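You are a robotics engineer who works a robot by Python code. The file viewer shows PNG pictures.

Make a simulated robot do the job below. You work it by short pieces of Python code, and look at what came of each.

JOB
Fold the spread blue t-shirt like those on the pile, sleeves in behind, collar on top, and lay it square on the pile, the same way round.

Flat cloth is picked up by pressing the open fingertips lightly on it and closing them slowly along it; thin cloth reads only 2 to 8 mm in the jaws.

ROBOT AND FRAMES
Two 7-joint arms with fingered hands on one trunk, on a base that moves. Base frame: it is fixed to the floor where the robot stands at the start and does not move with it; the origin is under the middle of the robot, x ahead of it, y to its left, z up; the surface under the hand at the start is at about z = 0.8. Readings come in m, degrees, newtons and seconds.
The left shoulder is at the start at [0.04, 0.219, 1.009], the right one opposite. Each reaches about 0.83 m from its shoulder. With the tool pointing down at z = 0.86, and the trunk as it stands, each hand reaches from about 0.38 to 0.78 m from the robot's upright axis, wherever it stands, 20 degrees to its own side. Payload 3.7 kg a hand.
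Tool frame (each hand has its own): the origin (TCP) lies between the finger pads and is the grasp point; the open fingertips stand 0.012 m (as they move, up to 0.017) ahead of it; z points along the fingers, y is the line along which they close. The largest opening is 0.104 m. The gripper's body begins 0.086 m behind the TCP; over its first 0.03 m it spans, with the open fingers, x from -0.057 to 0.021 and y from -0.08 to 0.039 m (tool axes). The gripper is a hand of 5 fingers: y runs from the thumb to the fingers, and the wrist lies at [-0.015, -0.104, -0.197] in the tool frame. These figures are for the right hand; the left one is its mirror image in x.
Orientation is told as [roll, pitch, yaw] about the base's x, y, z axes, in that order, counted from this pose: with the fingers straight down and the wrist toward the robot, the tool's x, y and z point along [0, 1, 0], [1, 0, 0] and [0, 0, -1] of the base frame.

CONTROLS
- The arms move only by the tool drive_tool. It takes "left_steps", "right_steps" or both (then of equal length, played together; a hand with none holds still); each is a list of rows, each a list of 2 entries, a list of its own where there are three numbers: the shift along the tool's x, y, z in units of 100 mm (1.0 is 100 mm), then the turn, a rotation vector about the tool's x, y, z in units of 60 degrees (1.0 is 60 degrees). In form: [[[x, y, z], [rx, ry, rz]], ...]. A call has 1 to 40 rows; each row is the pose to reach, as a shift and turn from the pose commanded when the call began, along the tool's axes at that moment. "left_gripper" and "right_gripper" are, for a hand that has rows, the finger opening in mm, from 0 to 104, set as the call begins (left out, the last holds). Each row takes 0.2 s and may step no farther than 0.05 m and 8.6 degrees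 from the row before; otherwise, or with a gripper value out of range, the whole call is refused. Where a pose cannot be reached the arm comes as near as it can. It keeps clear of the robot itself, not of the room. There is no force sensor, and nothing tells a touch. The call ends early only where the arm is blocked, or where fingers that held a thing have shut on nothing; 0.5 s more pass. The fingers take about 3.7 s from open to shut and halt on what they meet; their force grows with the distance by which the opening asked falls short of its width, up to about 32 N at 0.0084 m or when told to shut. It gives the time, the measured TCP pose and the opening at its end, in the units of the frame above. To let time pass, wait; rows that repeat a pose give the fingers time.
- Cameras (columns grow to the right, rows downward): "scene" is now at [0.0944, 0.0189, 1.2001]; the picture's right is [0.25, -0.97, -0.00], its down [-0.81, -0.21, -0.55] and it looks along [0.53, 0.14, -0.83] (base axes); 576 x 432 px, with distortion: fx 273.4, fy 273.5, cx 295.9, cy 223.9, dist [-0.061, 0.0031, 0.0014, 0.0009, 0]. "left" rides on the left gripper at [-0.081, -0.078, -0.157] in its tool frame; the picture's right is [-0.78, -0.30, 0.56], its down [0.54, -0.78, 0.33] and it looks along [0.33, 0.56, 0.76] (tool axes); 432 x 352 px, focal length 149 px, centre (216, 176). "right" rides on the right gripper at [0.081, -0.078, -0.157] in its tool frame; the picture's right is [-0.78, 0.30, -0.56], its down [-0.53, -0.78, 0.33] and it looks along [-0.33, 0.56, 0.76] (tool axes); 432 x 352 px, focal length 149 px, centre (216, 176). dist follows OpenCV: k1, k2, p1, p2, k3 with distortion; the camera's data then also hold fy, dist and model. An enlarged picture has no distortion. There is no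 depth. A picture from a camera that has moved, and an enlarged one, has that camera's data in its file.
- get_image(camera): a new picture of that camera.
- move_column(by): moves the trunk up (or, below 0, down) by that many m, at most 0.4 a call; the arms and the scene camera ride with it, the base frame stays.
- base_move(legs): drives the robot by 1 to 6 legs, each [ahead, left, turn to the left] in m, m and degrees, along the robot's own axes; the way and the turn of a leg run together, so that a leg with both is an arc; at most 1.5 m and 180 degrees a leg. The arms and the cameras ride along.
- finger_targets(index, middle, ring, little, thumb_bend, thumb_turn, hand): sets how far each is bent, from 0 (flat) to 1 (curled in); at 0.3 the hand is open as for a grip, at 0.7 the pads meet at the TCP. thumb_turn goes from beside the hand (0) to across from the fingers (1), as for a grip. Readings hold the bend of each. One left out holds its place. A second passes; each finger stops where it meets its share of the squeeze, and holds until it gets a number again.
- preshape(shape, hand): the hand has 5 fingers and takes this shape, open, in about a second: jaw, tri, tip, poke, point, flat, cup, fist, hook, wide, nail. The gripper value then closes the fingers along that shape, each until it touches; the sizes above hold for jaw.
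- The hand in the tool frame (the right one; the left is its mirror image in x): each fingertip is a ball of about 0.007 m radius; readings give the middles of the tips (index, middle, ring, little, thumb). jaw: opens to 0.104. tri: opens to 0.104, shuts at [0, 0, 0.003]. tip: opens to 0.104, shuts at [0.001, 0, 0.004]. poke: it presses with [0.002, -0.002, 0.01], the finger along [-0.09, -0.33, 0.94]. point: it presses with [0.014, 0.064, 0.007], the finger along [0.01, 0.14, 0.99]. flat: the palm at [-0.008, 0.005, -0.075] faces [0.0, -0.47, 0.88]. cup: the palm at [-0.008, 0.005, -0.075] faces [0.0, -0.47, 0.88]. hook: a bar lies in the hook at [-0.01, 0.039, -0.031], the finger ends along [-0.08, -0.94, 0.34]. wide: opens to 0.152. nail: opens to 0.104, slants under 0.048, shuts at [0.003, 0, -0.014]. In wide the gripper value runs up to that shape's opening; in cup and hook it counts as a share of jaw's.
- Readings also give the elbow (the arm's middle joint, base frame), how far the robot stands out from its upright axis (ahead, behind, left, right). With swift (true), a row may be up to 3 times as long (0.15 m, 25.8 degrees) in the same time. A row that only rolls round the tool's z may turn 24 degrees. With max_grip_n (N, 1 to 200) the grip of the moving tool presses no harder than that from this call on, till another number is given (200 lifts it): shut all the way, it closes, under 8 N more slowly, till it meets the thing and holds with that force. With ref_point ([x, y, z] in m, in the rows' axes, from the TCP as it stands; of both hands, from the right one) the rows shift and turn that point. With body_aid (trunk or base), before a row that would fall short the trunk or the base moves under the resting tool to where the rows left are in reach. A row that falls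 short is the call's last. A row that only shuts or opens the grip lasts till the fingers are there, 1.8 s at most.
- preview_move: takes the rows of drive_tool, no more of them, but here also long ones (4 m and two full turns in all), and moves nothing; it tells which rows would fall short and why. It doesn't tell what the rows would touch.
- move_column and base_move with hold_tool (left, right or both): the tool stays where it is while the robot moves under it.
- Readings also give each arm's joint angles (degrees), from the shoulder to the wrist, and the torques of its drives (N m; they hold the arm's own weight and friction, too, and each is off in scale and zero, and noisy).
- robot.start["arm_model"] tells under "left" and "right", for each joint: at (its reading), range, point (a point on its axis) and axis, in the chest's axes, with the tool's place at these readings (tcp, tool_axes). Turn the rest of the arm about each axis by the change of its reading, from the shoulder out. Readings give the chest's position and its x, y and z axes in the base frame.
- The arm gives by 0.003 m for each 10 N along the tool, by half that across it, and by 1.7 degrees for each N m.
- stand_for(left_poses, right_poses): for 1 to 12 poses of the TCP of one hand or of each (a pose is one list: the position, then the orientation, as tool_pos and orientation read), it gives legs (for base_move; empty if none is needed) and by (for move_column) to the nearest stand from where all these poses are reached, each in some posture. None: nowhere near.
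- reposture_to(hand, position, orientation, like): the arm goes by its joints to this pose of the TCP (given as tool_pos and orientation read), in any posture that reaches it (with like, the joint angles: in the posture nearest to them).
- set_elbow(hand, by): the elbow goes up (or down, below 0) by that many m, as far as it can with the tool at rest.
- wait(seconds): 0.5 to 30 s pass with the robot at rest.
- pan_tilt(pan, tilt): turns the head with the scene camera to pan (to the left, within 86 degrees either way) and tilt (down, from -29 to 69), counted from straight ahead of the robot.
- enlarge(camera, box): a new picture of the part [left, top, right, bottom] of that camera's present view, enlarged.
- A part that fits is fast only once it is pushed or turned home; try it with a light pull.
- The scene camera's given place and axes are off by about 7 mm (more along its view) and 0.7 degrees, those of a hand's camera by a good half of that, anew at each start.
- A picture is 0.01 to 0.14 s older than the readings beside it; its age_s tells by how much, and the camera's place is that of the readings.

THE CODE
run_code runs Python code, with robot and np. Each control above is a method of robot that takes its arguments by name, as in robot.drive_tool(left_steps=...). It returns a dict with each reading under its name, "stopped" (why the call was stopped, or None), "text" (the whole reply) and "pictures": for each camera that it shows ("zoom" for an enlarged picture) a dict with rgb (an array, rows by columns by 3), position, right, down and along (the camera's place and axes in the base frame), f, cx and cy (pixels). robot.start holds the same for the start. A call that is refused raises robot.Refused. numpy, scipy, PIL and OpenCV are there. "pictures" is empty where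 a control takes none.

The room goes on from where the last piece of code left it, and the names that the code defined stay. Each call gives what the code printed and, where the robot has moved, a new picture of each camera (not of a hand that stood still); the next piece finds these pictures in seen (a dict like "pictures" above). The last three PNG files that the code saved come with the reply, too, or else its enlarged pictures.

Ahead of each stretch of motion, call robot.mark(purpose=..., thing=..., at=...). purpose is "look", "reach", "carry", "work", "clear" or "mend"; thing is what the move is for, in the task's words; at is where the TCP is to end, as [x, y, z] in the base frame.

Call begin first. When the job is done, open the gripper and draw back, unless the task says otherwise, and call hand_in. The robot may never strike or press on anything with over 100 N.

Request:
begin()

```text
The code runs in /workdir/runs/start0.
time_s: 0.0
left_tool_pos: [0.4636, 0.2202, 1.0349]
left_orientation: [-0.4, 0.0, 0.5]
left_grip_width: 0.1037
left_shape: jaw
left_bend: [0.3, 0.3, 0.3, 0.3, 0.3, 0.97]
left_fingertips: [[-0.007, 0.058, 0.0035], [0.0109, 0.0589, 0.0036], [0.0292, 0.0597, -0.0005], [0.0429, 0.0566, -0.0192], [0.0001, -0.0597, 0.0021]]
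left_joint angles: [114.1, 52.9, -75.6, 108.6, 83.9, -96.1, 54.9]
left_joint torques: [16.36, -2.11, 7.91, -2.6, -0.45, 0.72, -0.05]
left_elbow: [0.2268, 0.4611, 1.0979]
right_tool_pos: [0.5216, -0.2243, 1.0844]
right_orientation: [0.2, 0.2, 0.5]
right_grip_width: 0.1037
right_shape: jaw
right_bend: [0.3, 0.3, 0.3, 0.3, 0.3, 0.97]
right_fingertips: [[0.0058, 0.058, 0.0026], [-0.0114, 0.0597, 0.0034], [-0.028, 0.0596, 0.0], [-0.043, 0.057, -0.0184], [0.0005, -0.0581, 0.0018]]
right_joint angles: [115.8, 43.8, -74.6, 88.3, -97.9, 97.1, -137.3]
right_joint torques: [11.33, -2.17, 6.1, -0.84, -0.66, -0.5, 0.01]
right_elbow: [0.2561, -0.4251, 1.1191]
trunk travel left (down, up): [-0.246, 0.226]
robot x, y, heading: [0.003, 0.0022, -0.0]
stands out: [0.6, 0.42, 0.53, 0.5]
chest position: [0.0016, -0.0001, 1.0083]
chest axes: [[1.0, 0.0, -0.0015], [0.0, 1.0, -0.0001], [0.0015, 0.0001, 1.0]]
head pan, tilt: [14.5, 56.5]
at 0 s; pictures: scene, right, left
```

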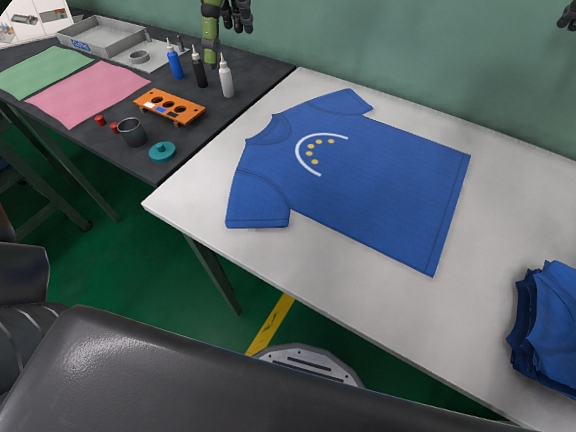

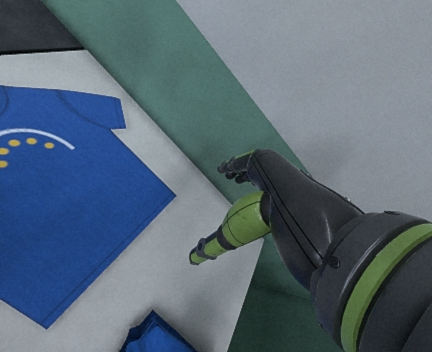

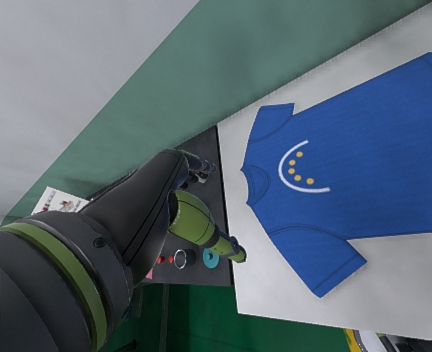

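```python
import numpy as np, cv2, json
from PIL import Image
print(robot.start.keys())
for k,p in robot.start['pictures'].items():
    print(k,{a:(b if a!='rgb' else b.shape) for a,b in p.items()})
print(robot.start['arm_model'])
z=robot.enlarge(camera='scene',box=[200,60,500,300])
print({a:(b if a!='rgb' else b.shape) for a,b in z['pictures']['zoom'].items()})
z2=robot.enlarge(camera='scene',box=[456,240,576,420])
```

```text
dict_keys(['stopped', 'text', 'time_s', 'left_tool_pos', 'left_orientation', 'left_grip_width', 'left_shape', 'left_bend', 'left_fingertips', 'left_joint angles', 'left_joint torques', 'left_elbow', 'right_tool_pos', 'right_orientation', 'right_grip_width', 'right_shape', 'right_bend', 'right_fingertips', 'right_joint angles', 'right_joint torques', 'right_elbow', 'trunk travel left (down, up)', 'robot x, y, heading', 'stands out', 'chest position', 'chest axes', 'head pan, tilt', 'pictures', 'arm_model'])
scene {'position': array([0.0944, 0.0189, 1.2001]), 'right': array([ 2.51e-01, -9.68e-01, -3.00e-04]), 'down': array([-0.808 , -0.2094, -0.5508]), 'along': array([ 0.5331,  0.1385, -0.8347]), 'f': 273.4, 'cx': 295.9, 'cy': 223.9, 'fy': 273.5, 'dist': array([-0.061 ,  0.0031,  0.0014,  0.0009,  0.    ]), 'model': 'radial', 'age_s': 0.087, 'rgb': (432, 576, 3)}
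right {'position': array([ 0.443 , -0.145 ,  1.2419]), 'right': array([ 0.3053, -0.7762,  0.5517]), 'down': array([-0.7737, -0.5399, -0.3315]), 'along': array([ 0.5551, -0.3257, -0.7653]), 'f': 148.9, 'cx': 216.0, 'cy': 176.0, 'age_s': 0.074, 'rgb': (352, 432, 3)}
left {'position': array([0.3871, 0.1387, 1.1923]), 'right': array([-0.2902, -0.782 , -0.5516]), 'down': array([-0.7819,  0.5261, -0.3345]), 'along': array([ 0.5517,  0.3342, -0.7642]), 'f': 148.9, 'cx': 216.0, 'cy': 176.0, 'age_s': 0.1, 'rgb': (352, 432, 3)}
{'left': {'at': [114.06, 52.94, -75.63, 108.57, 83.88, -96.14, 54.92], 'range': [[-66.0, 170.0], [-23.0, 147.0], [-147.0, 147.0], [2.0, 144.0], [-164.0, 164.0], [-115.0, 115.0], [-172.0, 172.0]], 'point': [[0.0385, 0.1505, 0.0007], [0.0385, 0.219, 0.0007], [0.0909, 0.295, 0.0241], [0.225, 0.4605, 0.0897], [0.2765, 0.3963, 0.1387], [0.3557, 0.2355, 0.2255], [0.3889, 0.2354, 0.1816]], 'axis': [[0.0, -1.0, -0.0001], [-0.409, -0.0001, 0.9125], [-0.5499, -0.798, -0.2465], [0.577, -0.1495, -0.803], [-0.3974, 0.8075, -0.4359], [-0.648, -0.5833, -0.4898], [-0.6035, 0.0009, 0.7974]], 'slides': [False, False, False, False, False, False, False], 'tcp': [0.4606, 0.2199, 0.0286], 'tool_axes': [[-0.0079, 0.9999, -0.0071], [1.0, 0.0079, 0.0021], [0.0021, -0.0071, -1.0]]}, 'right': {'at': [115.82, 43.76, -74.57, 88.31, -97.92, 97.11, -137.27], 'range': [[-66.0, 170.0], [-23.0, 147.0], [-147.0, 147.0], [2.0, 144.0], [-164.0, 164.0], [-115.0, 115.0], [-172.0, 172.0]], 'point': [[0.0385, -0.1507, 0.0006], [0.0385, -0.2192, 0.0006], [0.1004, -0.2851, 0.0306], [0.2543, -0.4247, 0.1113], [0.3141, -0.3757, 0.1679], [0.4141, -0.2412, 0.2753], [0.4472, -0.2407, 0.2314]], 'axis': [[0.0, -1.0, -0.0001], [0.4369, 0.0001, -0.8995], [0.6497, -0.6917, 0.3155], [-0.5867, -0.1922, 0.7867],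 [0.5025, 0.6754, 0.5398], [-0.5482, 0.7316, -0.4052], [0.6012, 0.008, -0.799]], 'slides': [False, False, False, False, False, False, False], 'tcp': [0.5183, -0.2246, 0.0781], 'tool_axes': [[-0.0082, 1.0, 0.0038], [1.0, 0.0082, -0.0007], [-0.0007, 0.0038, -1.0]]}}
{'position': array([0.0944, 0.0189, 1.2001]), 'right': array([ 2.51e-01, -9.68e-01, -3.00e-04]), 'down': array([-0.808 , -0.2094, -0.5508]), 'along': array([ 0.5331,  0.1385, -0.8347]), 'f': 469.2, 'cx': 186.9, 'cy': 299.8, 'age_s': 0.087, 'rgb': (435, 576, 3)}
at 0 s; pictures: 002_zoom.png, 003_zoom.png
```

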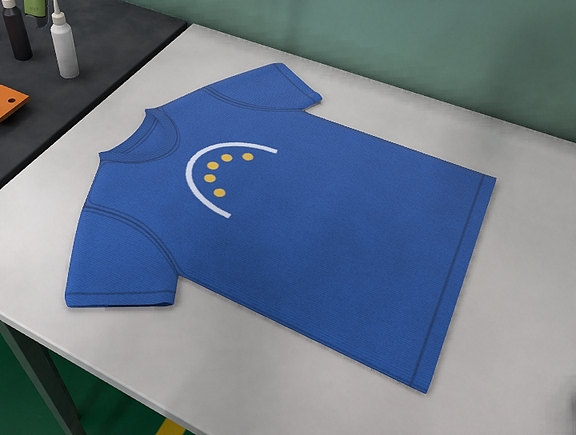

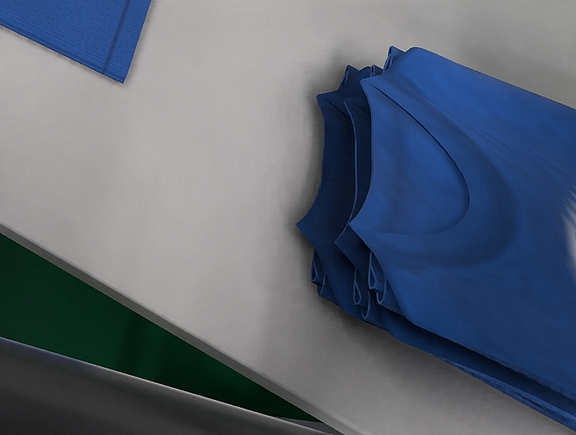

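```python
S0=robot.start['pictures']
robot.mark(purpose="look",thing="pile of t-shirts",at=[0.46,0.22,1.03])
r=robot.pan_tilt(pan=-25,tilt=56)
print(r['text'])
S1=robot.get_image(camera='scene')['pictures']['scene']
```

```text
time_s: 1.5
left_tool_pos: [0.4637, 0.22, 1.0348]
left_orientation: [-0.4, 0.1, 0.5]
left_grip_width: 0.1037
left_shape: jaw
left_bend: [0.3, 0.3, 0.3, 0.3, 0.3, 0.97]
left_fingertips: [[-0.007, 0.058, 0.0035], [0.0109, 0.0589, 0.0036], [0.0292, 0.0597, -0.0005], [0.0429, 0.0566, -0.0192], [0.0001, -0.0597, 0.0021]]
left_joint angles: [114.0, 52.9, -75.6, 108.5, 83.9, -96.2, 54.9]
left_joint torques: [16.45, -2.12, 7.38, -2.55, -0.44, 0.73, -0.01]
left_elbow: [0.2268, 0.46, 1.0981]
right_tool_pos: [0.5217, -0.2244, 1.0843]
right_orientation: [0.2, 0.3, 0.5]
right_grip_width: 0.1037
right_shape: jaw
right_bend: [0.3, 0.3, 0.3, 0.3, 0.3, 0.97]
right_fingertips: [[0.0058, 0.058, 0.0026], [-0.0114, 0.0597, 0.0034], [-0.028, 0.0596, 0.0], [-0.043, 0.057, -0.0184], [0.0005, -0.0581, 0.0018]]
right_joint angles: [115.8, 43.7, -74.6, 88.2, -97.9, 97.1, -137.3]
right_joint torques: [11.16, -2.02, 6.35, -0.73, -0.68, -0.52, 0.04]
right_elbow: [0.256, -0.4241, 1.1191]
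trunk travel left (down, up): [-0.246, 0.226]
robot x, y, heading: [0.003, 0.0022, -0.0]
stands out: [0.6, 0.42, 0.53, 0.5]
chest position: [0.0016, -0.0001, 1.0083]
chest axes: [[1.0, 0.0, -0.0015], [0.0, 1.0, -0.0001], [0.0015, 0.0001, 1.0]]
head pan, tilt: [-24.9, 56.1]
at 1 s; pictures: scene
```

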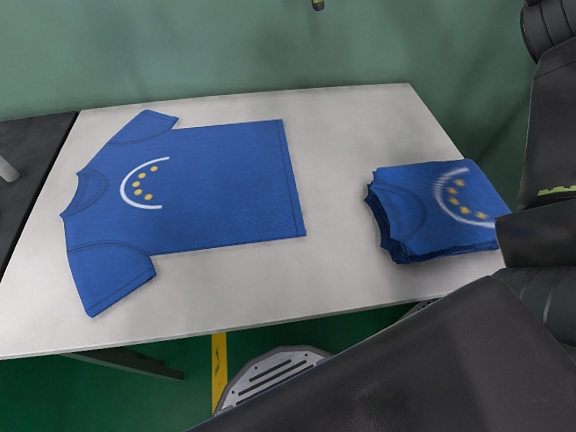

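```python
def cam_proj(c,P):
    P=np.atleast_2d(np.array(P,float)); d=P-np.array(c['position'])
    x=d@c['right']; y=d@c['down']; z=d@c['along']
    x=x/z; y=y/z
    if 'dist' in c and c['dist'] is not None:
        k1,k2,p1,p2,k3=c['dist']; r2=x*x+y*y; f=1+k1*r2+k2*r2**2+k3*r2**3
        x,y=x*f+2*p1*x*y+p2*(r2+2*x*x), y*f+p1*(r2+2*y*y)+2*p2*x*y
    uv=np.stack([c['f']*x+c['cx'],c.get('fy',c['f'])*y+c['cy']],1)
    uv[z<=0.01]=-1e4
    return uv
def cam_ray(c,uv):
    uv=np.atleast_2d(np.array(uv,float))
    if 'dist' in c and c['dist'] is not None:
        K=np.array([[c['f'],0,c['cx']],[0,c.get('fy',c['f']),c['cy']],[0,0,1]])
        n=cv2.undistortPoints(uv.reshape(-1,1,2),K,np.array(c['dist'])).reshape(-1,2)
    else:
        n=(uv-[c['cx'],c['cy']])/c['f']
    d=n[:,:1]*np.array(c['right'])+n[:,1:]*np.array(c['down'])+np.array(c['along'])
    return d/np.linalg.norm(d,axis=1,keepdims=True)
def on_z(c,uv,z):
    d=cam_ray(c,uv); p=np.array(c['position'])
    return p+d*((z-p[2])/d[:,2:3])
def tri(obs):
    A=np.zeros((3,3));b=np.zeros(3)
    for c,uv in obs:
        d=cam_ray(c,uv)[0];M=np.eye(3)-np.outer(d,d);A+=M;b+=M@np.array(c['position'])
    P=np.linalg.solve(A,b)
    return P,[np.round(cam_proj(c,P)[0]-uv,1) for c,uv in obs]
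def ortho(c,z,xr=(0.1,0.9),yr=(-0.7,0.5),res=0.001,grid=True):
    xs=np.arange(xr[1],xr[0],-res); ys=np.arange(yr[1],yr[0],-res)
    X,Y=np.meshgrid(xs,ys,indexing='ij')
    P=np.stack([X.ravel(),Y.ravel(),np.full(X.size,z)],1)
    uv=cam_proj(c,P).astype(np.float32)
    im=cv2.remap(np.ascontiguousarray(c['rgb']),uv[:,0].reshape(X.shape),uv[:,1].reshape(X.shape),cv2.INTER_CUBIC)
    if grid:
        for x in np.arange(np.ceil(xr[0]*10)/10,xr[1],0.1):
            r=int(round((xr[1]-x)/res)); cv2.line(im,(0,r),(im.shape[1],r),(255,80,80),1); cv2.putText(im,f"{x:.1f}",(2,r-2),0,0.45,(255,255,0),1)
        for y in np.arange(np.ceil(yr[0]*10)/10,yr[1],0.1):
            r=int(round((yr[1]-y)/res)); cv2.line(im,(r,0),(r,im.shape[0]),(255,80,80),1); cv2.putText(im,f"{y:.1f}",(r+2,12),0,0.45,(255,255,0),1)
    return im
def save(im,n): Image.fromarray(im).save(n)
print({a:b for a,b in S1.items() if a!='rgb'})
save(ortho(S1,0.8),'o1.png')
Z1=robot.enlarge(camera='scene',box=[350,140,530,280])['pictures']['zoom']
save(cv2.resize(Z1['rgb'],None,fx=1.7,fy=1.7,interpolation=cv2.INTER_CUBIC),'z1.png')
save(ortho(S0['scene'],0.8),'o0.png')
```

```text
{'position': array([ 0.0902, -0.0317,  1.2007]), 'right': array([-4.212e-01, -9.070e-01,  7.000e-04]), 'down': array([-0.7536,  0.3495, -0.5567]), 'along': array([ 0.5047, -0.235 , -0.8307]), 'f': 273.4, 'cx': 295.9, 'cy': 223.9, 'fy': 273.5, 'dist': array([-0.061 ,  0.0031,  0.0014,  0.0009,  0.    ]), 'model': 'radial', 'age_s': 0.074}
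at 1 s; pictures: o1.png, z1.png, o0.png
```

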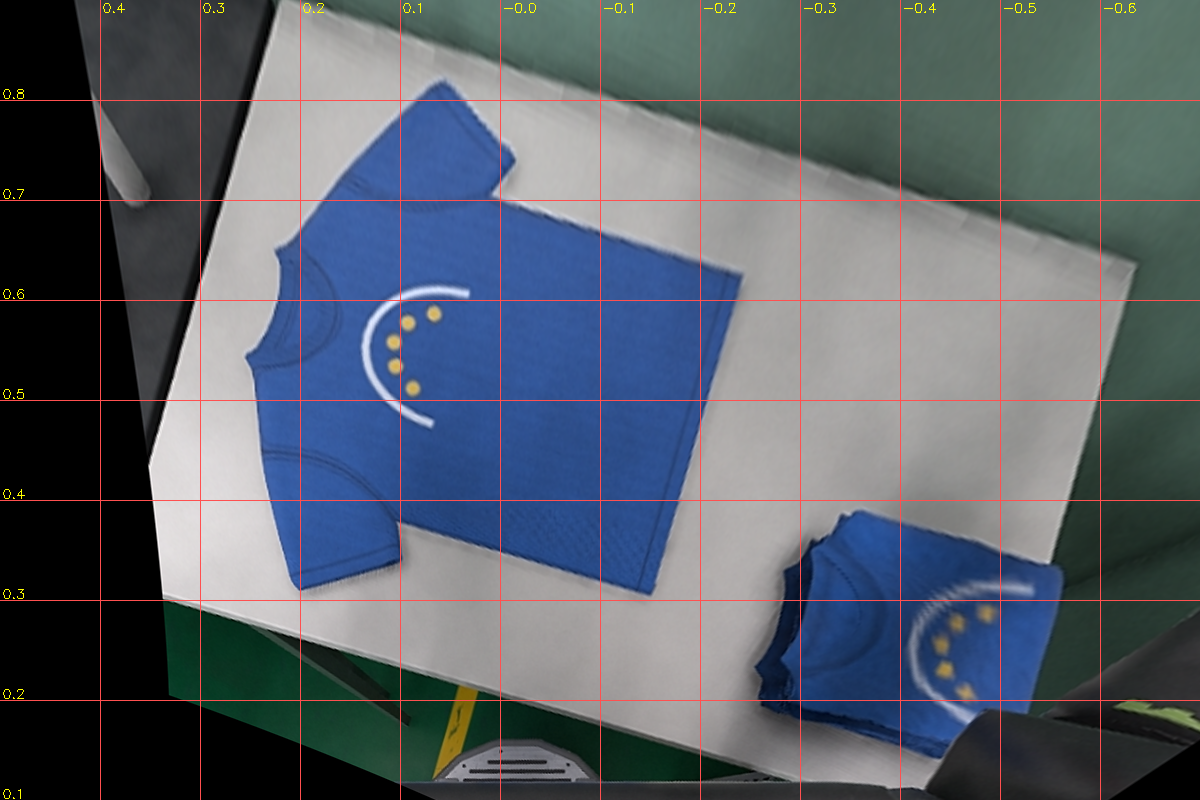

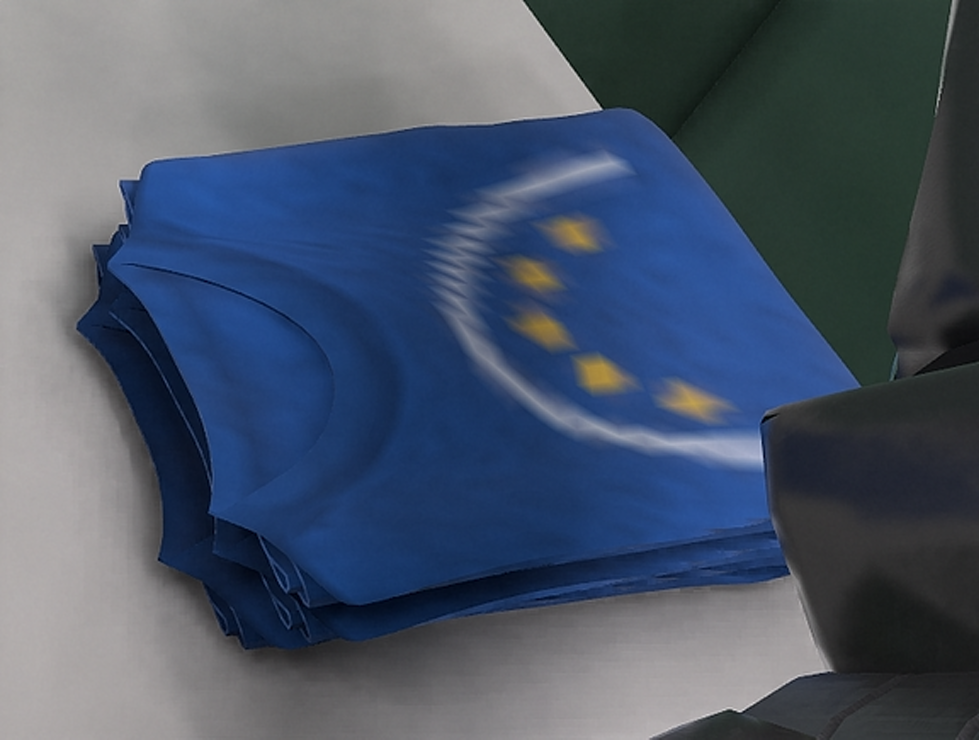

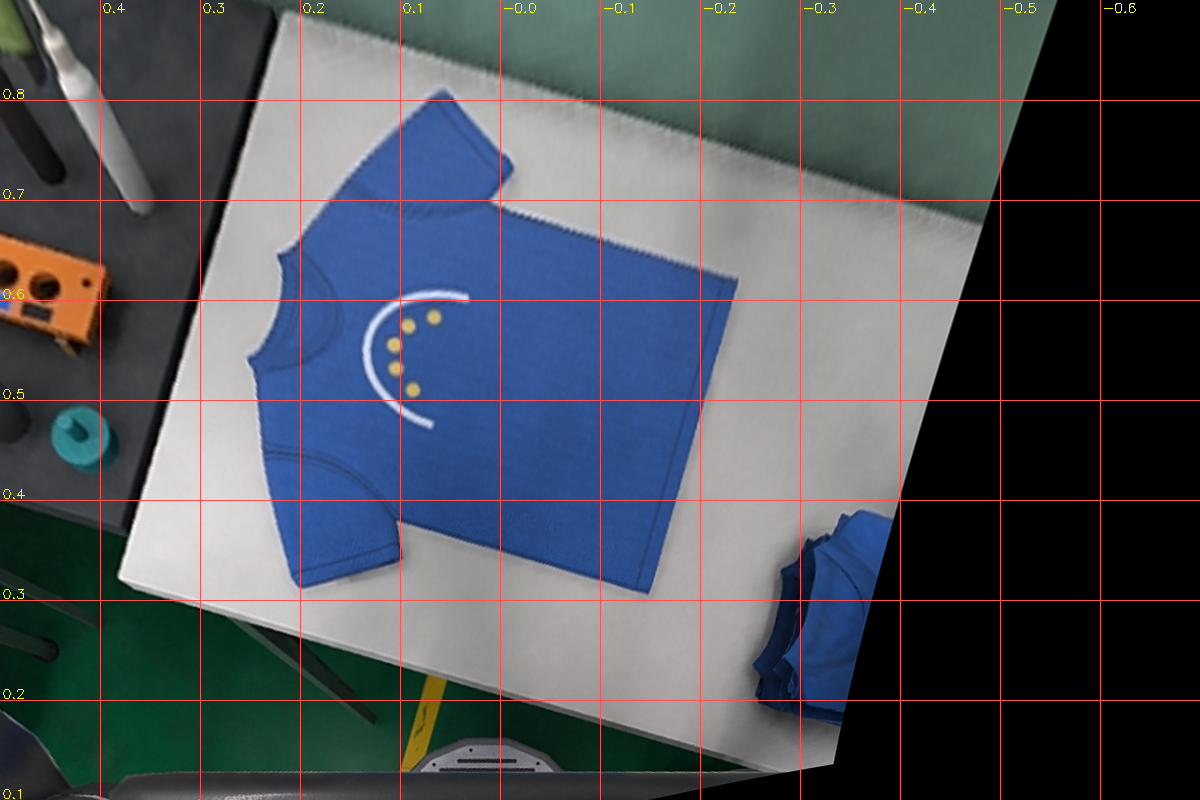

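```python
Zc=robot.enlarge(camera='scene',box=[45,150,145,250])['pictures']['zoom']
save(cv2.resize(Zc['rgb'],None,fx=1.6,fy=1.6,interpolation=cv2.INTER_CUBIC),'zc.png')
R1=robot.get_image(camera='right')['pictures']['right']; L1=robot.get_image(camera='left')['pictures']['left']
ZR=robot.enlarge(camera='right',box=[90,280,220,352])['pictures']['zoom']
save(cv2.resize(ZR['rgb'],None,fx=1.5,fy=1.5,interpolation=cv2.INTER_CUBIC),'zr.png')
def dots(c):
    im=c['rgb'].astype(int)
    m=((im[...,0]-im[...,2]>35)&(im[...,1]>110)&(im[...,0]>130)).astype(np.uint8)
    n,l,st,ce=cv2.connectedComponentsWithStats(m)
    return [(np.round(ce[i],1),st[i,4]) for i in range(1,n) if 8<st[i,4]<120]
for n,c in [('s0',S0['scene']),('s1',S1),('l',L1),('r',R1)]:
    d=dots(c); print(n,[(tuple(a),b,tuple(np.round(on_z(c,a,0.8)[0,:2],3))) for a,b in d])
save(np.hstack([ortho(L1,0.8,(0.2,0.9),(-0.3,0.4)),ortho(R1,0.8,(0.2,0.9),(-0.6,0.3))]),'olr.png')
```

```text
s0 [((np.float64(10.9), np.float64(30.2)), np.int32(24), (np.float64(1.001), np.float64(1.502))), ((np.float64(318.4), np.float64(141.1)), np.int32(11), (np.float64(0.575), np.float64(0.092))), ((np.float64(330.6), np.float64(140.9)), np.int32(11), (np.float64(0.582), np.float64(0.066))), ((np.float64(310.3), np.float64(145.7)), np.int32(15), (np.float64(0.555), np.float64(0.106))), ((np.float64(308.7), np.float64(153.0)), np.int32(13), (np.float64(0.532), np.float64(0.104))), ((np.float64(314.2), np.float64(161.3)), np.int32(16), (np.float64(0.51), np.float64(0.088)))]
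s1 [((np.float64(153.3), np.float64(168.4)), np.int32(18), (np.float64(0.586), np.float64(0.067))), ((np.float64(141.4), np.float64(175.2)), np.int32(18), (np.float64(0.577), np.float64(0.093))), ((np.float64(459.2), np.float64(182.4)), np.int32(10), (np.float64(0.287), np.float64(-0.486))), ((np.float64(135.7), np.float64(183.6)), np.int32(20), (np.float64(0.558), np.float64(0.106))), ((np.float64(573.1), np.float64(188.0)), np.int32(11), (np.float64(0.173), np.float64(-0.709))), ((np.float64(137.7), np.float64(191.6)), np.int32(20), (np.float64(0.534), np.float64(0.105))), ((np.float64(147.8), np.float64(196.5)), np.int32(19), (np.float64(0.512), np.float64(0.088))), ((np.float64(464.3), np.float64(209.6)), np.int32(20), (np.float64(0.23), np.float64(-0.445))), ((np.float64(481.0), np.float64(215.0)), np.int32(13), (np.float64(0.207), np.float64(-0.465)))]
l [((np.float64(298.9), np.float64(153.7)), np.int32(16), (np.float64(0.582), np.float64(0.069))), ((np.float64(291.7), np.float64(162.3)), np.int32(15), (np.float64(0.571), np.float64(0.095))), ((np.float64(290.9), np.float64(170.6)), np.int32(17), (np.float64(0.552), np.float64(0.109))), ((np.float64(297.1), np.float64(177.4)), np.int32(17), (np.float64(0.529), np.float64(0.107))), ((np.float64(309.5), np.float64(180.7)), np.int32(22), (np.float64(0.508), np.float64(0.089)))]
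r [((np.float64(30.9), np.float64(140.5)), np.int32(30), (np.float64(0.559), np.float64(0.102))), ((np.float64(13.8), np.float64(142.3)), np.int32(38), (np.float64(0.54), np.float64(0.116))), ((np.float64(48.9), np.float64(144.9)), np.int32(28), (np.float64(0.569), np.float64(0.076))), ((np.float64(2.9), np.float64(150.6)), np.int32(39), (np.float64(0.517), np.float64(0.113))), ((np.float64(2.2), np.float64(163.5)), np.int32(32), (np.float64(0.495), np.float64(0.096)))]
at 1 s; pictures: zc.png, zr.png, olr.png
```

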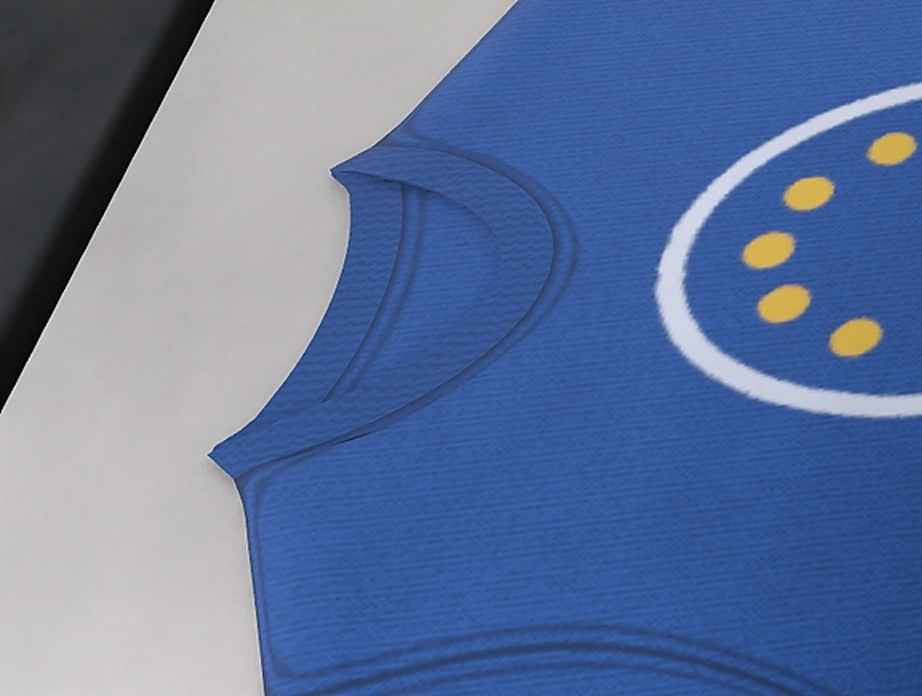

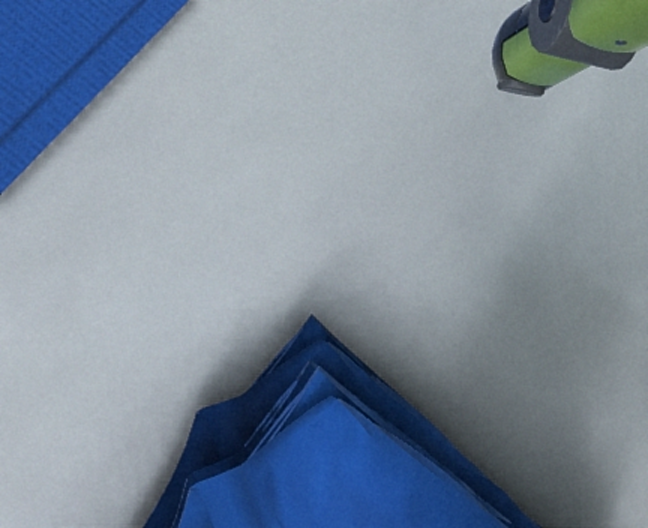

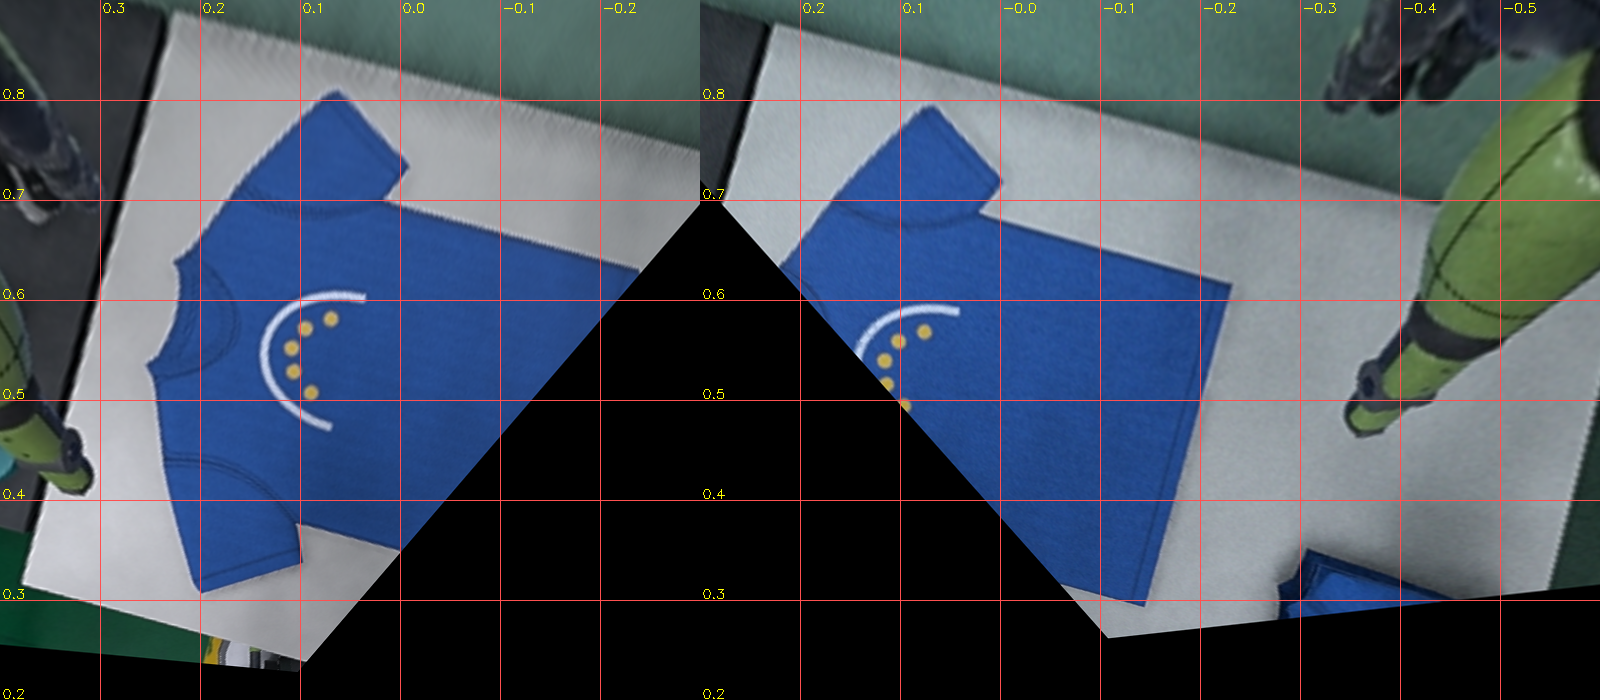

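```python
np.set_printoptions(precision=4,suppress=True,linewidth=160)
s0=[(330.6,140.9),(318.4,141.1),(310.3,145.7),(308.7,153.0),(314.2,161.3)]
s1=[(153.3,168.4),(141.4,175.2),(135.7,183.6),(137.7,191.6),(147.8,196.5)]
l=[(298.9,153.7),(291.7,162.3),(290.9,170.6),(297.1,177.4),(309.5,180.7)]
rr=[(48.9,144.9),(30.9,140.5),(13.8,142.3),(2.9,150.6),(2.2,163.5)]
for i in range(5):
    print(tri([(S0['scene'],s0[i]),(S1,s1[i]),(L1,l[i])])[0], tri([(S1,s1[i]),(R1,rr[i])])[0], tri([(L1,l[i]),(R1,rr[i])]))
# pile corner
print('top far-left',tri([(Z1,(148/1.7,163/1.7)),(ZR,(335/1.5,398/1.5))]))
print('top layer corner',tri([(Z1,(120/1.7,180/1.7)),(ZR,(312/1.5,363/1.5))]))
print('bottom',tri([(Z1,(94/1.7,246/1.7)),(ZR,(312/1.5,315/1.5))]))
print('collar tip top',tri([(Z1,(108/1.7,265/1.7)),(ZR,(187/1.5,485/1.5))]))
print('collar tip bottom',tri([(Z1,(77/1.7,327/1.7)),(ZR,(198/1.5,411/1.5))]))
print(robot.stand_for.__doc__)
```

```text
[0.5828 0.0673 0.8004] [0.5619 0.0634 0.8209] (array([0.5693, 0.0709, 0.8145]), [array([1.7, 1.3]), array([ 0.9, -2.1])])
[0.5714 0.0929 0.8028] [0.5524 0.0878 0.8217] (array([0.5593, 0.0958, 0.815 ]), [array([1.5, 1.2]), array([ 0.9, -2. ])])
[0.5525 0.1065 0.8027] [0.5343 0.1007 0.8218] (array([0.5408, 0.1087, 0.8158]), [array([1.6, 1.3]), array([ 1. , -2.2])])
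[0.5289 0.1047 0.8029] [0.5127 0.0995 0.8205] (array([0.5186, 0.1067, 0.8151]), [array([1.6, 1.3]), array([ 1.2, -2.2])])
[0.5078 0.0879 0.8026] [0.4926 0.0834 0.8196] (array([0.4984, 0.09  , 0.814 ]), [array([1.9, 1.5]), array([ 1.5, -2.4])])
top far-left (array([ 0.3434, -0.3079,  0.8608]), [array([ 0.5, -0.2]), array([-0.2, -0.3])])
top layer corner (array([ 0.348 , -0.2995,  0.8509]), [array([-3.3,  1.1]), array([2.3, 2.7])])
bottom (array([ 0.3536, -0.3052,  0.8091]), [array([-0.4,  0.1]), array([0.3, 0.3])])
collar tip top (array([ 0.3123, -0.2701,  0.8573]), [array([-2. ,  0.6]), array([1.5, 1.8])])
collar tip bottom (array([ 0.3189, -0.2738,  0.8157]), [array([-0.1,  0. ]), array([0.2, 0.2])])
None
at 1 s; pictures: none, as the robot has not moved
```

```python
def ortho2(c,z,ang,ar=(0.15,0.85),br=(-0.6,0.55),res=0.001,step=0.05):
    # a: along heading ang (away from robot), b: to the left
    ea=np.array([np.cos(ang),np.sin(ang)]); eb=np.array([-np.sin(ang),np.cos(ang)])
    A,B=np.meshgrid(np.arange(ar[1],ar[0],-res),np.arange(br[1],br[0],-res),indexing='ij')
    P=np.stack([A.ravel()*ea[0]+B.ravel()*eb[0],A.ravel()*ea[1]+B.ravel()*eb[1],np.full(A.size,z)],1)
    uv=cam_proj(c,P).astype(np.float32)
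    im=cv2.remap(np.ascontiguousarray(c['rgb']),uv[:,0].reshape(A.shape),uv[:,1].reshape(A.shape),cv2.INTER_CUBIC)
    if step:
        ov=im.copy()
        for x in np.arange(np.ceil(ar[0]/step)*step,ar[1],step):
            r=int(round((ar[1]-x)/res)); cv2.line(ov,(0,r),(im.shape[1],r),(255,80,80),1)
        for y in np.arange(np.ceil(br[0]/step)*step,br[1],step):
            r=int(round((br[1]-y)/res)); cv2.line(ov,(r,0),(r,im.shape[0]),(255,80,80),1)
        im=cv2.addWeighted(im,0.6,ov,0.4,0)
        for x in np.arange(np.ceil(ar[0]/step)*step,ar[1],step):
            r=int(round((ar[1]-x)/res)); cv2.putText(im,f"{x:.2f}",(2,r-2),0,0.4,(255,255,0),1)
        for y in np.arange(np.ceil(br[0]/step)*step,br[1],step):
            r=int(round((br[1]-y)/res)); cv2.putText(im,f"{y:.2f}",(r+2,12),0,0.4,(255,255,0),1)
    return im
ANG=np.radians(-15.8)
save(ortho2(S1,0.802,ANG),'t0.png')
save(ortho2(S1,0.858,ANG,(0.15,0.5),(-0.5,-0.1),0.0005),'t1.png')
```

```text
at 1 s; pictures: t0.png, t1.png
```

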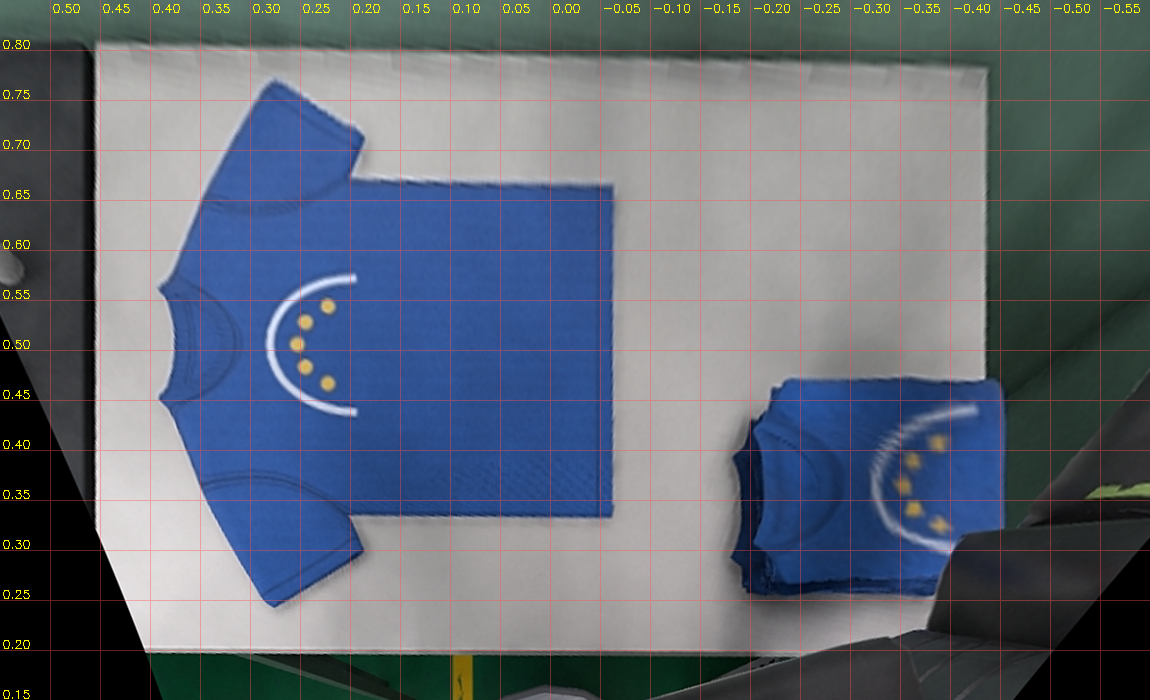

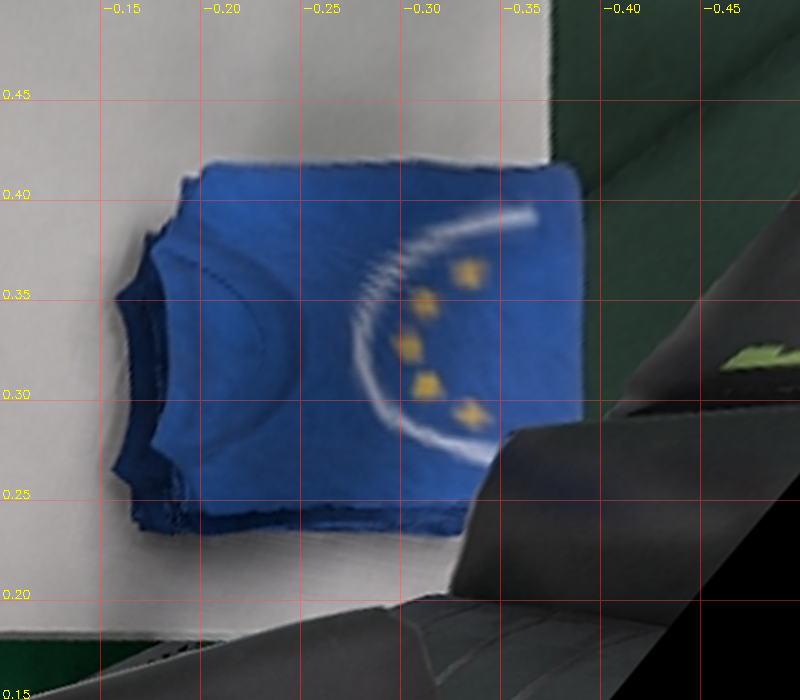

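```python
import time
from scipy.spatial.transform import Rotation as Rot, Slerp
R0=np.array([[0,1,0],[1,0,0],[0,0,-1.]]).T
def RfromO(o): return Rot.from_euler('xyz',o,degrees=True).as_matrix()@R0
def OfromR(R): return Rot.from_matrix(R@R0.T).as_euler('xyz',degrees=True)
Rz=Rot.from_euler('z',ANG).as_matrix()
def W(a,b,z): return Rz@np.array([a,b,z],float)
def T(p): return Rz.T@np.array(p,float)
def RT(yaw=0,pitch=0,roll=0): return Rz@RfromO([roll,pitch,yaw])   # orientation in the table frame
last=r
def meas(h,rd=None):
    rd=rd or last
    return np.array(rd[h+'_tool_pos']),RfromO(rd[h+'_orientation'])
cmd={h:meas(h) for h in('left','right')}
def rows_from(h,poses):
    p0,Ra=cmd[h]
    return [[list(map(float,Ra.T@(p-p0)/0.1)),list(map(float,Rot.from_matrix(Ra.T@R).as_rotvec(degrees=True)/60))] for p,R in poses]
def prev(L=None,Rr=None):
    kw={}
    if L: kw['left_steps']=rows_from('left',L)
    if Rr: kw['right_steps']=rows_from('right',Rr)
    return robot.preview_move(**kw)
x=prev([(W(.409,.34,.87),RT()),(W(.409,.34,.815),RT()),(W(.58,.34,.99),RT()),(W(.409,.34,.82),RT(pitch=-35))],
       [(W(.409,-.04,.87),RT()),(W(.409,-.04,.815),RT()),(W(.58,-.04,.99),RT()),(W(.409,-.04,.82),RT(pitch=-35))])
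print(x['text'], x.keys())
print(RT(pitch=-35)[:,2])
x=prev([(W(.597,.34,.87),RT()),(W(.597,.34,.815),RT()),(W(.42,.34,.99),RT()),(W(.597,.34,.82),RT(pitch=25))],
       [(W(.597,-.04,.87),RT()),(W(.597,-.04,.815),RT()),(W(.42,-.04,.99),RT()),(W(.597,-.04,.82),RT(pitch=25))])
print(x['text'])
```

```text
right hand would fall short: row 4 (row 4: joint 4 at its end (1 is at the shoulder); short by 0.064 m and 9.0 degrees; the last pose is in reach with the trunk moved by 0.05 m; with body_aid the robot looks for a place from which the rows are in reach)
left fingertips at the last pose, as now bent (base frame): [[0.531, 0.197, 0.852], [0.537, 0.213, 0.852], [0.54, 0.229, 0.856], [0.532, 0.247, 0.87], [0.44, 0.229, 0.786]]
right fingertips at the last pose, as now bent (base frame): [[0.431, -0.157, 0.852], [0.428, -0.174, 0.851], [0.421, -0.19, 0.855], [0.405, -0.201, 0.869], [0.337, -0.137, 0.785]] dict_keys(['stopped', 'text', 'right hand would fall short', 'left fingertips at the last pose, as now bent (base frame)', 'right fingertips at the last pose, as now bent (base frame)', 'pictures'])
[ 0.5519 -0.1562 -0.8192]
left hand would fall short: row 4 (row 4: the arm is stretched; short by 0.009 m and 1.0 degrees; no clear posture reaches the last pose from here; it does with the base 0.1 m ahead and 0.0 to the left; it does with the tool turned by [-4.0, -14.0, 0.0] degrees about the base axes; with body_aid the robot looks for a place from which the rows are in reach)
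left fingertips at the last pose, as now bent (base frame): [[0.714, 0.145, 0.794], [0.719, 0.161, 0.793], [0.726, 0.176, 0.796], [0.735, 0.189, 0.815], [0.614, 0.179, 0.845]]
right fingertips at the last pose, as now bent (base frame): [[0.614, -0.209, 0.794], [0.61, -0.226, 0.793], [0.607, -0.243, 0.796], [0.609, -0.259, 0.814], [0.511, -0.186, 0.844]]
at 1 s; pictures: scene
```

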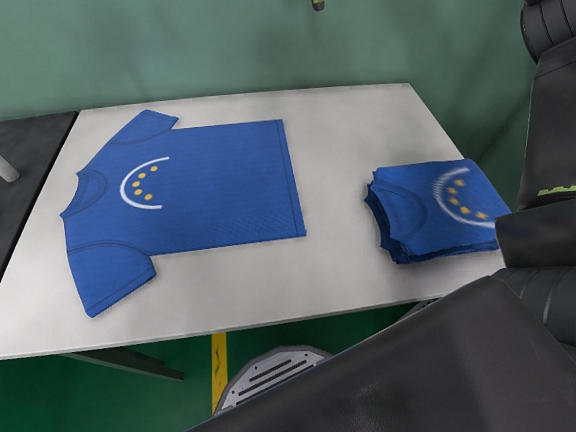

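```python
robot.mark(purpose="look",thing="blue t-shirt",at=[0.46,0.22,1.03])
last=robot.pan_tilt(pan=-4,tilt=46)
S2=robot.get_image(camera='scene')['pictures']['scene']
save(cv2.resize(S2['rgb'],None,fx=2,fy=2,interpolation=cv2.INTER_CUBIC),'s2.png')
save(ortho2(S2,0.802,ANG),'t2.png')
```

```text
at 3 s; pictures: scene, s2.png, t2.png
```

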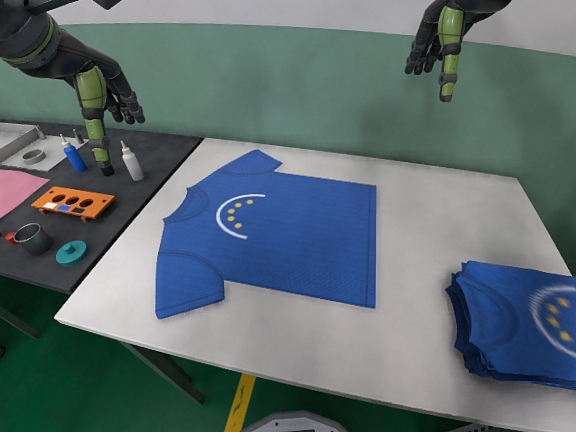

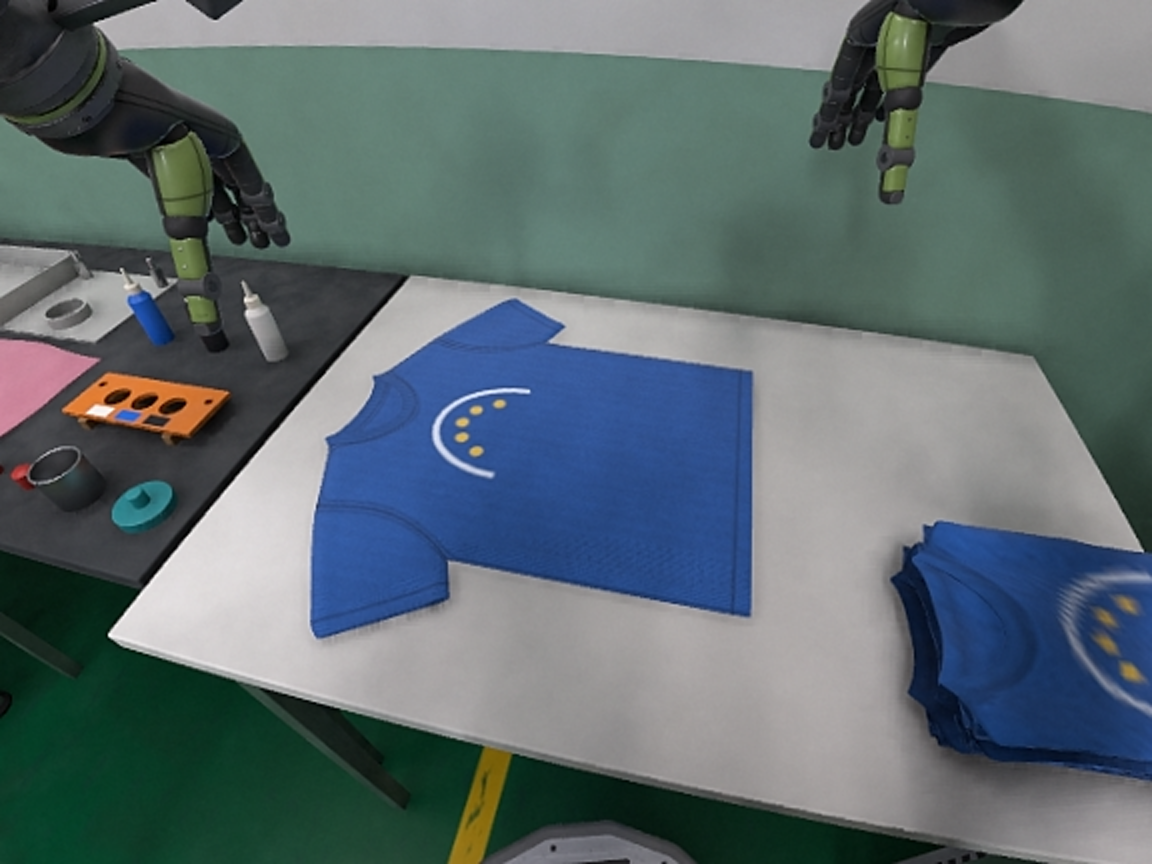

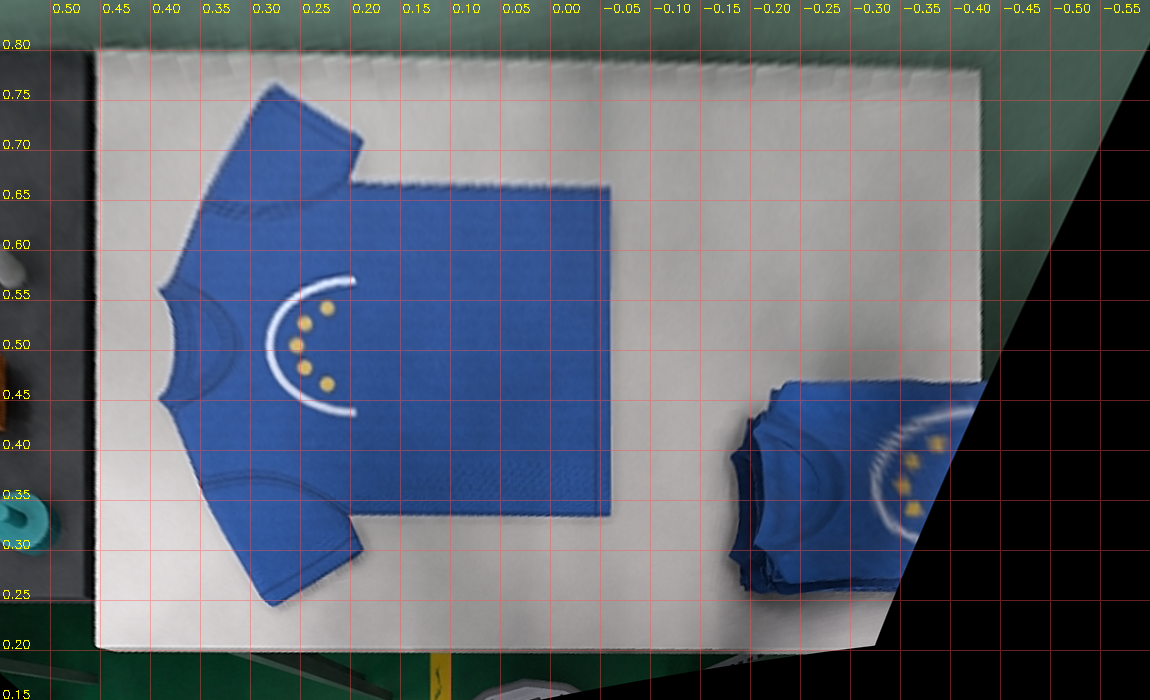

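```python
from scipy.optimize import least_squares
obs=[]
def add_t(c,cam,d):
    for k,(u,v) in d.items(): obs.append((cam,c,k,cam_proj(c,W(0.85-v/1000,0.55-u/1000,0.802))[0]))
def add_o(c,cam,d,y0):
    for k,(u,v) in d.items(): obs.append((cam,c,k,cam_proj(c,[0.9-v/1000,y0-u/1000,0.8])[0]))
add_t(S1,'scene',dict(hf=(613,185),hn=(613,517),ft=(275,79),fc=(365,137),nt=(274,607),nc=(363,551),cf=(159,288),cn=(159,398),tfl=(96,42),tfr=(987,68)))
add_t(S2,'scene',dict(hf=(611,186),hn=(610,516),ft=(275,84),fc=(364,141),nt=(273,606),nc=(363,551),cf=(159,290),cn=(159,399),tfl=(96,48),tfr=(981,70),tnl=(95,646)))
add_o(S0['scene'],'scene',dict(hf=(738,279),hn=(649,594),ft=(444,89),fc=(514,168),nt=(300,588),nc=(403,558),cf=(278,255),cn=(248,358),tfl=(283,11),tnl=(119,575)),0.5)
add_o(L1,'left',dict(ft=(336,91),fc=(409,166),nt=(201,593),nc=(303,562),cf=(174,262),cn=(146,365),tfl=(173,11),tnl=(23,583)),0.4)
add_o(R1,'right',dict(ft=(232,105),fc=(303,182),hf=(532,284),hn=(445,607),tfl=(76,23)),0.3)
for i in range(5):
    for cam,c,p in[('scene',S0['scene'],s0),('scene',S1,s1),('left',L1,l),('right',R1,rr)]: obs.append((cam,c,f'd{i}',np.array(p[i])))
names=sorted({o[2] for o in obs})
def corr(c,e):
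    c=dict(c); M=np.stack([c['right'],c['down'],c['along']],1)
    U,_,V=np.linalg.svd(M); M=U@V
    c['position']=np.array(c['position'])+M@e[3:6]
    M=M@Rot.from_rotvec(e[:3]).as_matrix(); c['right'],c['down'],c['along']=M.T
    return c
def tips(h,rd=None):
    rd=rd or last; p,R=meas(h,rd); return p+np.array(rd[h+'_fingertips'])@R.T
known=[('scene',S2,tips('right')[4],np.array([445.8,96.5])),('scene',S2,tips('right')[0],np.array([408.7,70.0])),('scene',S2,tips('left')[0],np.array([140.5,118.8]))]
for k in known: print(cam_proj(k[1],k[2]),k[3])
def unpack(x): return {'scene':x[0:6],'left':x[6:12],'right':x[12:18]},x[18],dict(zip(names,x[19:].reshape(-1,2)))
def res(x):
    E,z,P=unpack(x); o=[]
    for cam,c,k,uv in obs:
        o+=list((cam_proj(corr(c,E[cam]),[*P[k],z+(0 if k[0]=='t' else 0.003)])[0]-uv)/0.5)
    for cam,c,p,uv in known: o+=list((cam_proj(corr(c,E[cam]),p)[0]-uv)/2.5)
    o+=list(E['scene']/np.array([.009,.009,.009,.004,.004,.006]))
    for h in('left','right'): o+=list(E[h]/np.array([.008,.008,.008,.004,.004,.004]))
    o.append((z-0.8)/0.01)
    return np.array(o)
x0=np.r_[np.zeros(18),0.8,np.concatenate([[on_z(c,uv,0.8)[0,:2] for cam,c,k,uv in obs if k==n][0] for n in names])]
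sol=least_squares(res,x0); E,zt,P=unpack(sol.x)
print(np.sqrt(np.mean(sol.fun**2)),zt,np.sqrt(np.linalg.inv(sol.jac.T@sol.jac)[18,18]))
for k in E: print(k,np.degrees(E[k][:3]),E[k][3:])
for k in P: print(k,T([*P[k],0])[:2])
```

```text
[[440.7803  92.5178]] [445.8  96.5]
[[404.9693  66.8241]] [408.7  70. ]
[[135.2574 121.0617]] [140.5 118.8]
0.5750221376892253 0.8023307777354567 0.0034696065546573327
scene [ 0.0181  0.4311 -0.6466] [-0.0092  0.0018 -0.002 ]
left [0.2299 0.0372 0.5787] [-0.0015  0.0031 -0.0028]
right [0.2447 0.3838 0.4832] [ 0.0008 -0.0009  0.0024]
cf [0.5482 0.3897]
cn [0.4413 0.3895]
d0 [0.5336 0.2258]
d1 [0.5175 0.2478]
d2 [0.4957 0.2557]
d3 [0.4741 0.2475]
d4 [0.4585 0.2254]
fc [0.6993 0.1902]
ft [0.754  0.2786]
hf [ 0.6596 -0.0551]
hn [ 0.3302 -0.0563]
nc [0.2938 0.189 ]
nt [0.2379 0.2773]
tfl [0.7917 0.4554]
tfr [ 0.7907 -0.4342]
tnl [0.1994 0.453 ]
at 3 s; pictures: none, as the robot has not moved
```

```python
def C(c,cam='scene'): return corr(c,E[cam])
ZT=0.802
Z1c=C(Z1)
for z in(0.84,0.85,0.86):
    pts=np.array([(108,265),(212,512),(575,234),(530,275),(540,330),(602,374),(692,402),(432,290),(618,163),(148,163),(335,603),(640,112),(860,385),(760,520)])/1.7
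    q=np.array([T(p) for p in on_z(Z1c,pts,z)])[:,:2]
    print(z,'collar',np.linalg.norm(q[0]-q[1]),'dots',np.linalg.norm(q[2]-q[6]),'collar-dot',(q[0,1]+q[1,1])/2-q[4,1],'(shirt .107 .075 .134)'); 
    print(q[[0,1,9,10,11,12,13]].round(3).tolist())
print([T(p).round(3) for p in on_z(Z1c,np.array([(77,327),(160,560),(94,246),(222,635),(285,648),(785,577)])/1.7,0.806)])
print(T(tri([(Z1c,(148/1.7,163/1.7)),(C(ZR,'right'),(335/1.5,398/1.5))])[0]),T(tri([(Z1c,(108/1.7,265/1.7)),(C(ZR,'right'),(187/1.5,485/1.5))])[0]),T(tri([(Z1c,(94/1.7,246/1.7)),(C(ZR,'right'),(312/1.5,315/1.5))])[0]))
Z2=robot.enlarge(camera='scene',box=[436,250,576,400])['pictures']['zoom']
save(cv2.resize(Z2['rgb'],None,fx=1.7,fy=1.7,interpolation=cv2.INTER_CUBIC),'z2.png')
```

```text
0.84 collar 0.1020612175170865 dots 0.0750507418831296 collar-dot 0.13651409864008424 (shirt .107 .075 .134)
[[0.389, -0.179], [0.287, -0.181], [0.436, -0.209], [0.252, -0.206], [0.435, -0.406], [0.303, -0.411], [0.26, -0.349]]
0.85 collar 0.09923652260115362 dots 0.07297360176868029 collar-dot 0.13273586936002232 (shirt .107 .075 .134)
[[0.381, -0.174], [0.282, -0.176], [0.426, -0.203], [0.247, -0.2], [0.426, -0.395], [0.297, -0.4], [0.255, -0.339]]
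0.86 collar 0.09641182768522052 dots 0.07089646165423108 collar-dot 0.1289576400799604 (shirt .107 .075 .134)
[[0.373, -0.169], [0.277, -0.17], [0.417, -0.197], [0.243, -0.194], [0.417, -0.384], [0.292, -0.388], [0.251, -0.329]]
[array([ 0.39 , -0.176,  0.806]), array([ 0.29 , -0.174,  0.806]), array([ 0.427, -0.194,  0.806]), array([ 0.261, -0.185,  0.806]), array([ 0.254, -0.204,  0.806]), array([ 0.254, -0.377,  0.806])]
[ 0.4191 -0.2004  0.8579] [ 0.3788 -0.1727  0.8531] [ 0.4285 -0.1956  0.8049]
at 3 s; pictures: z2.png
```

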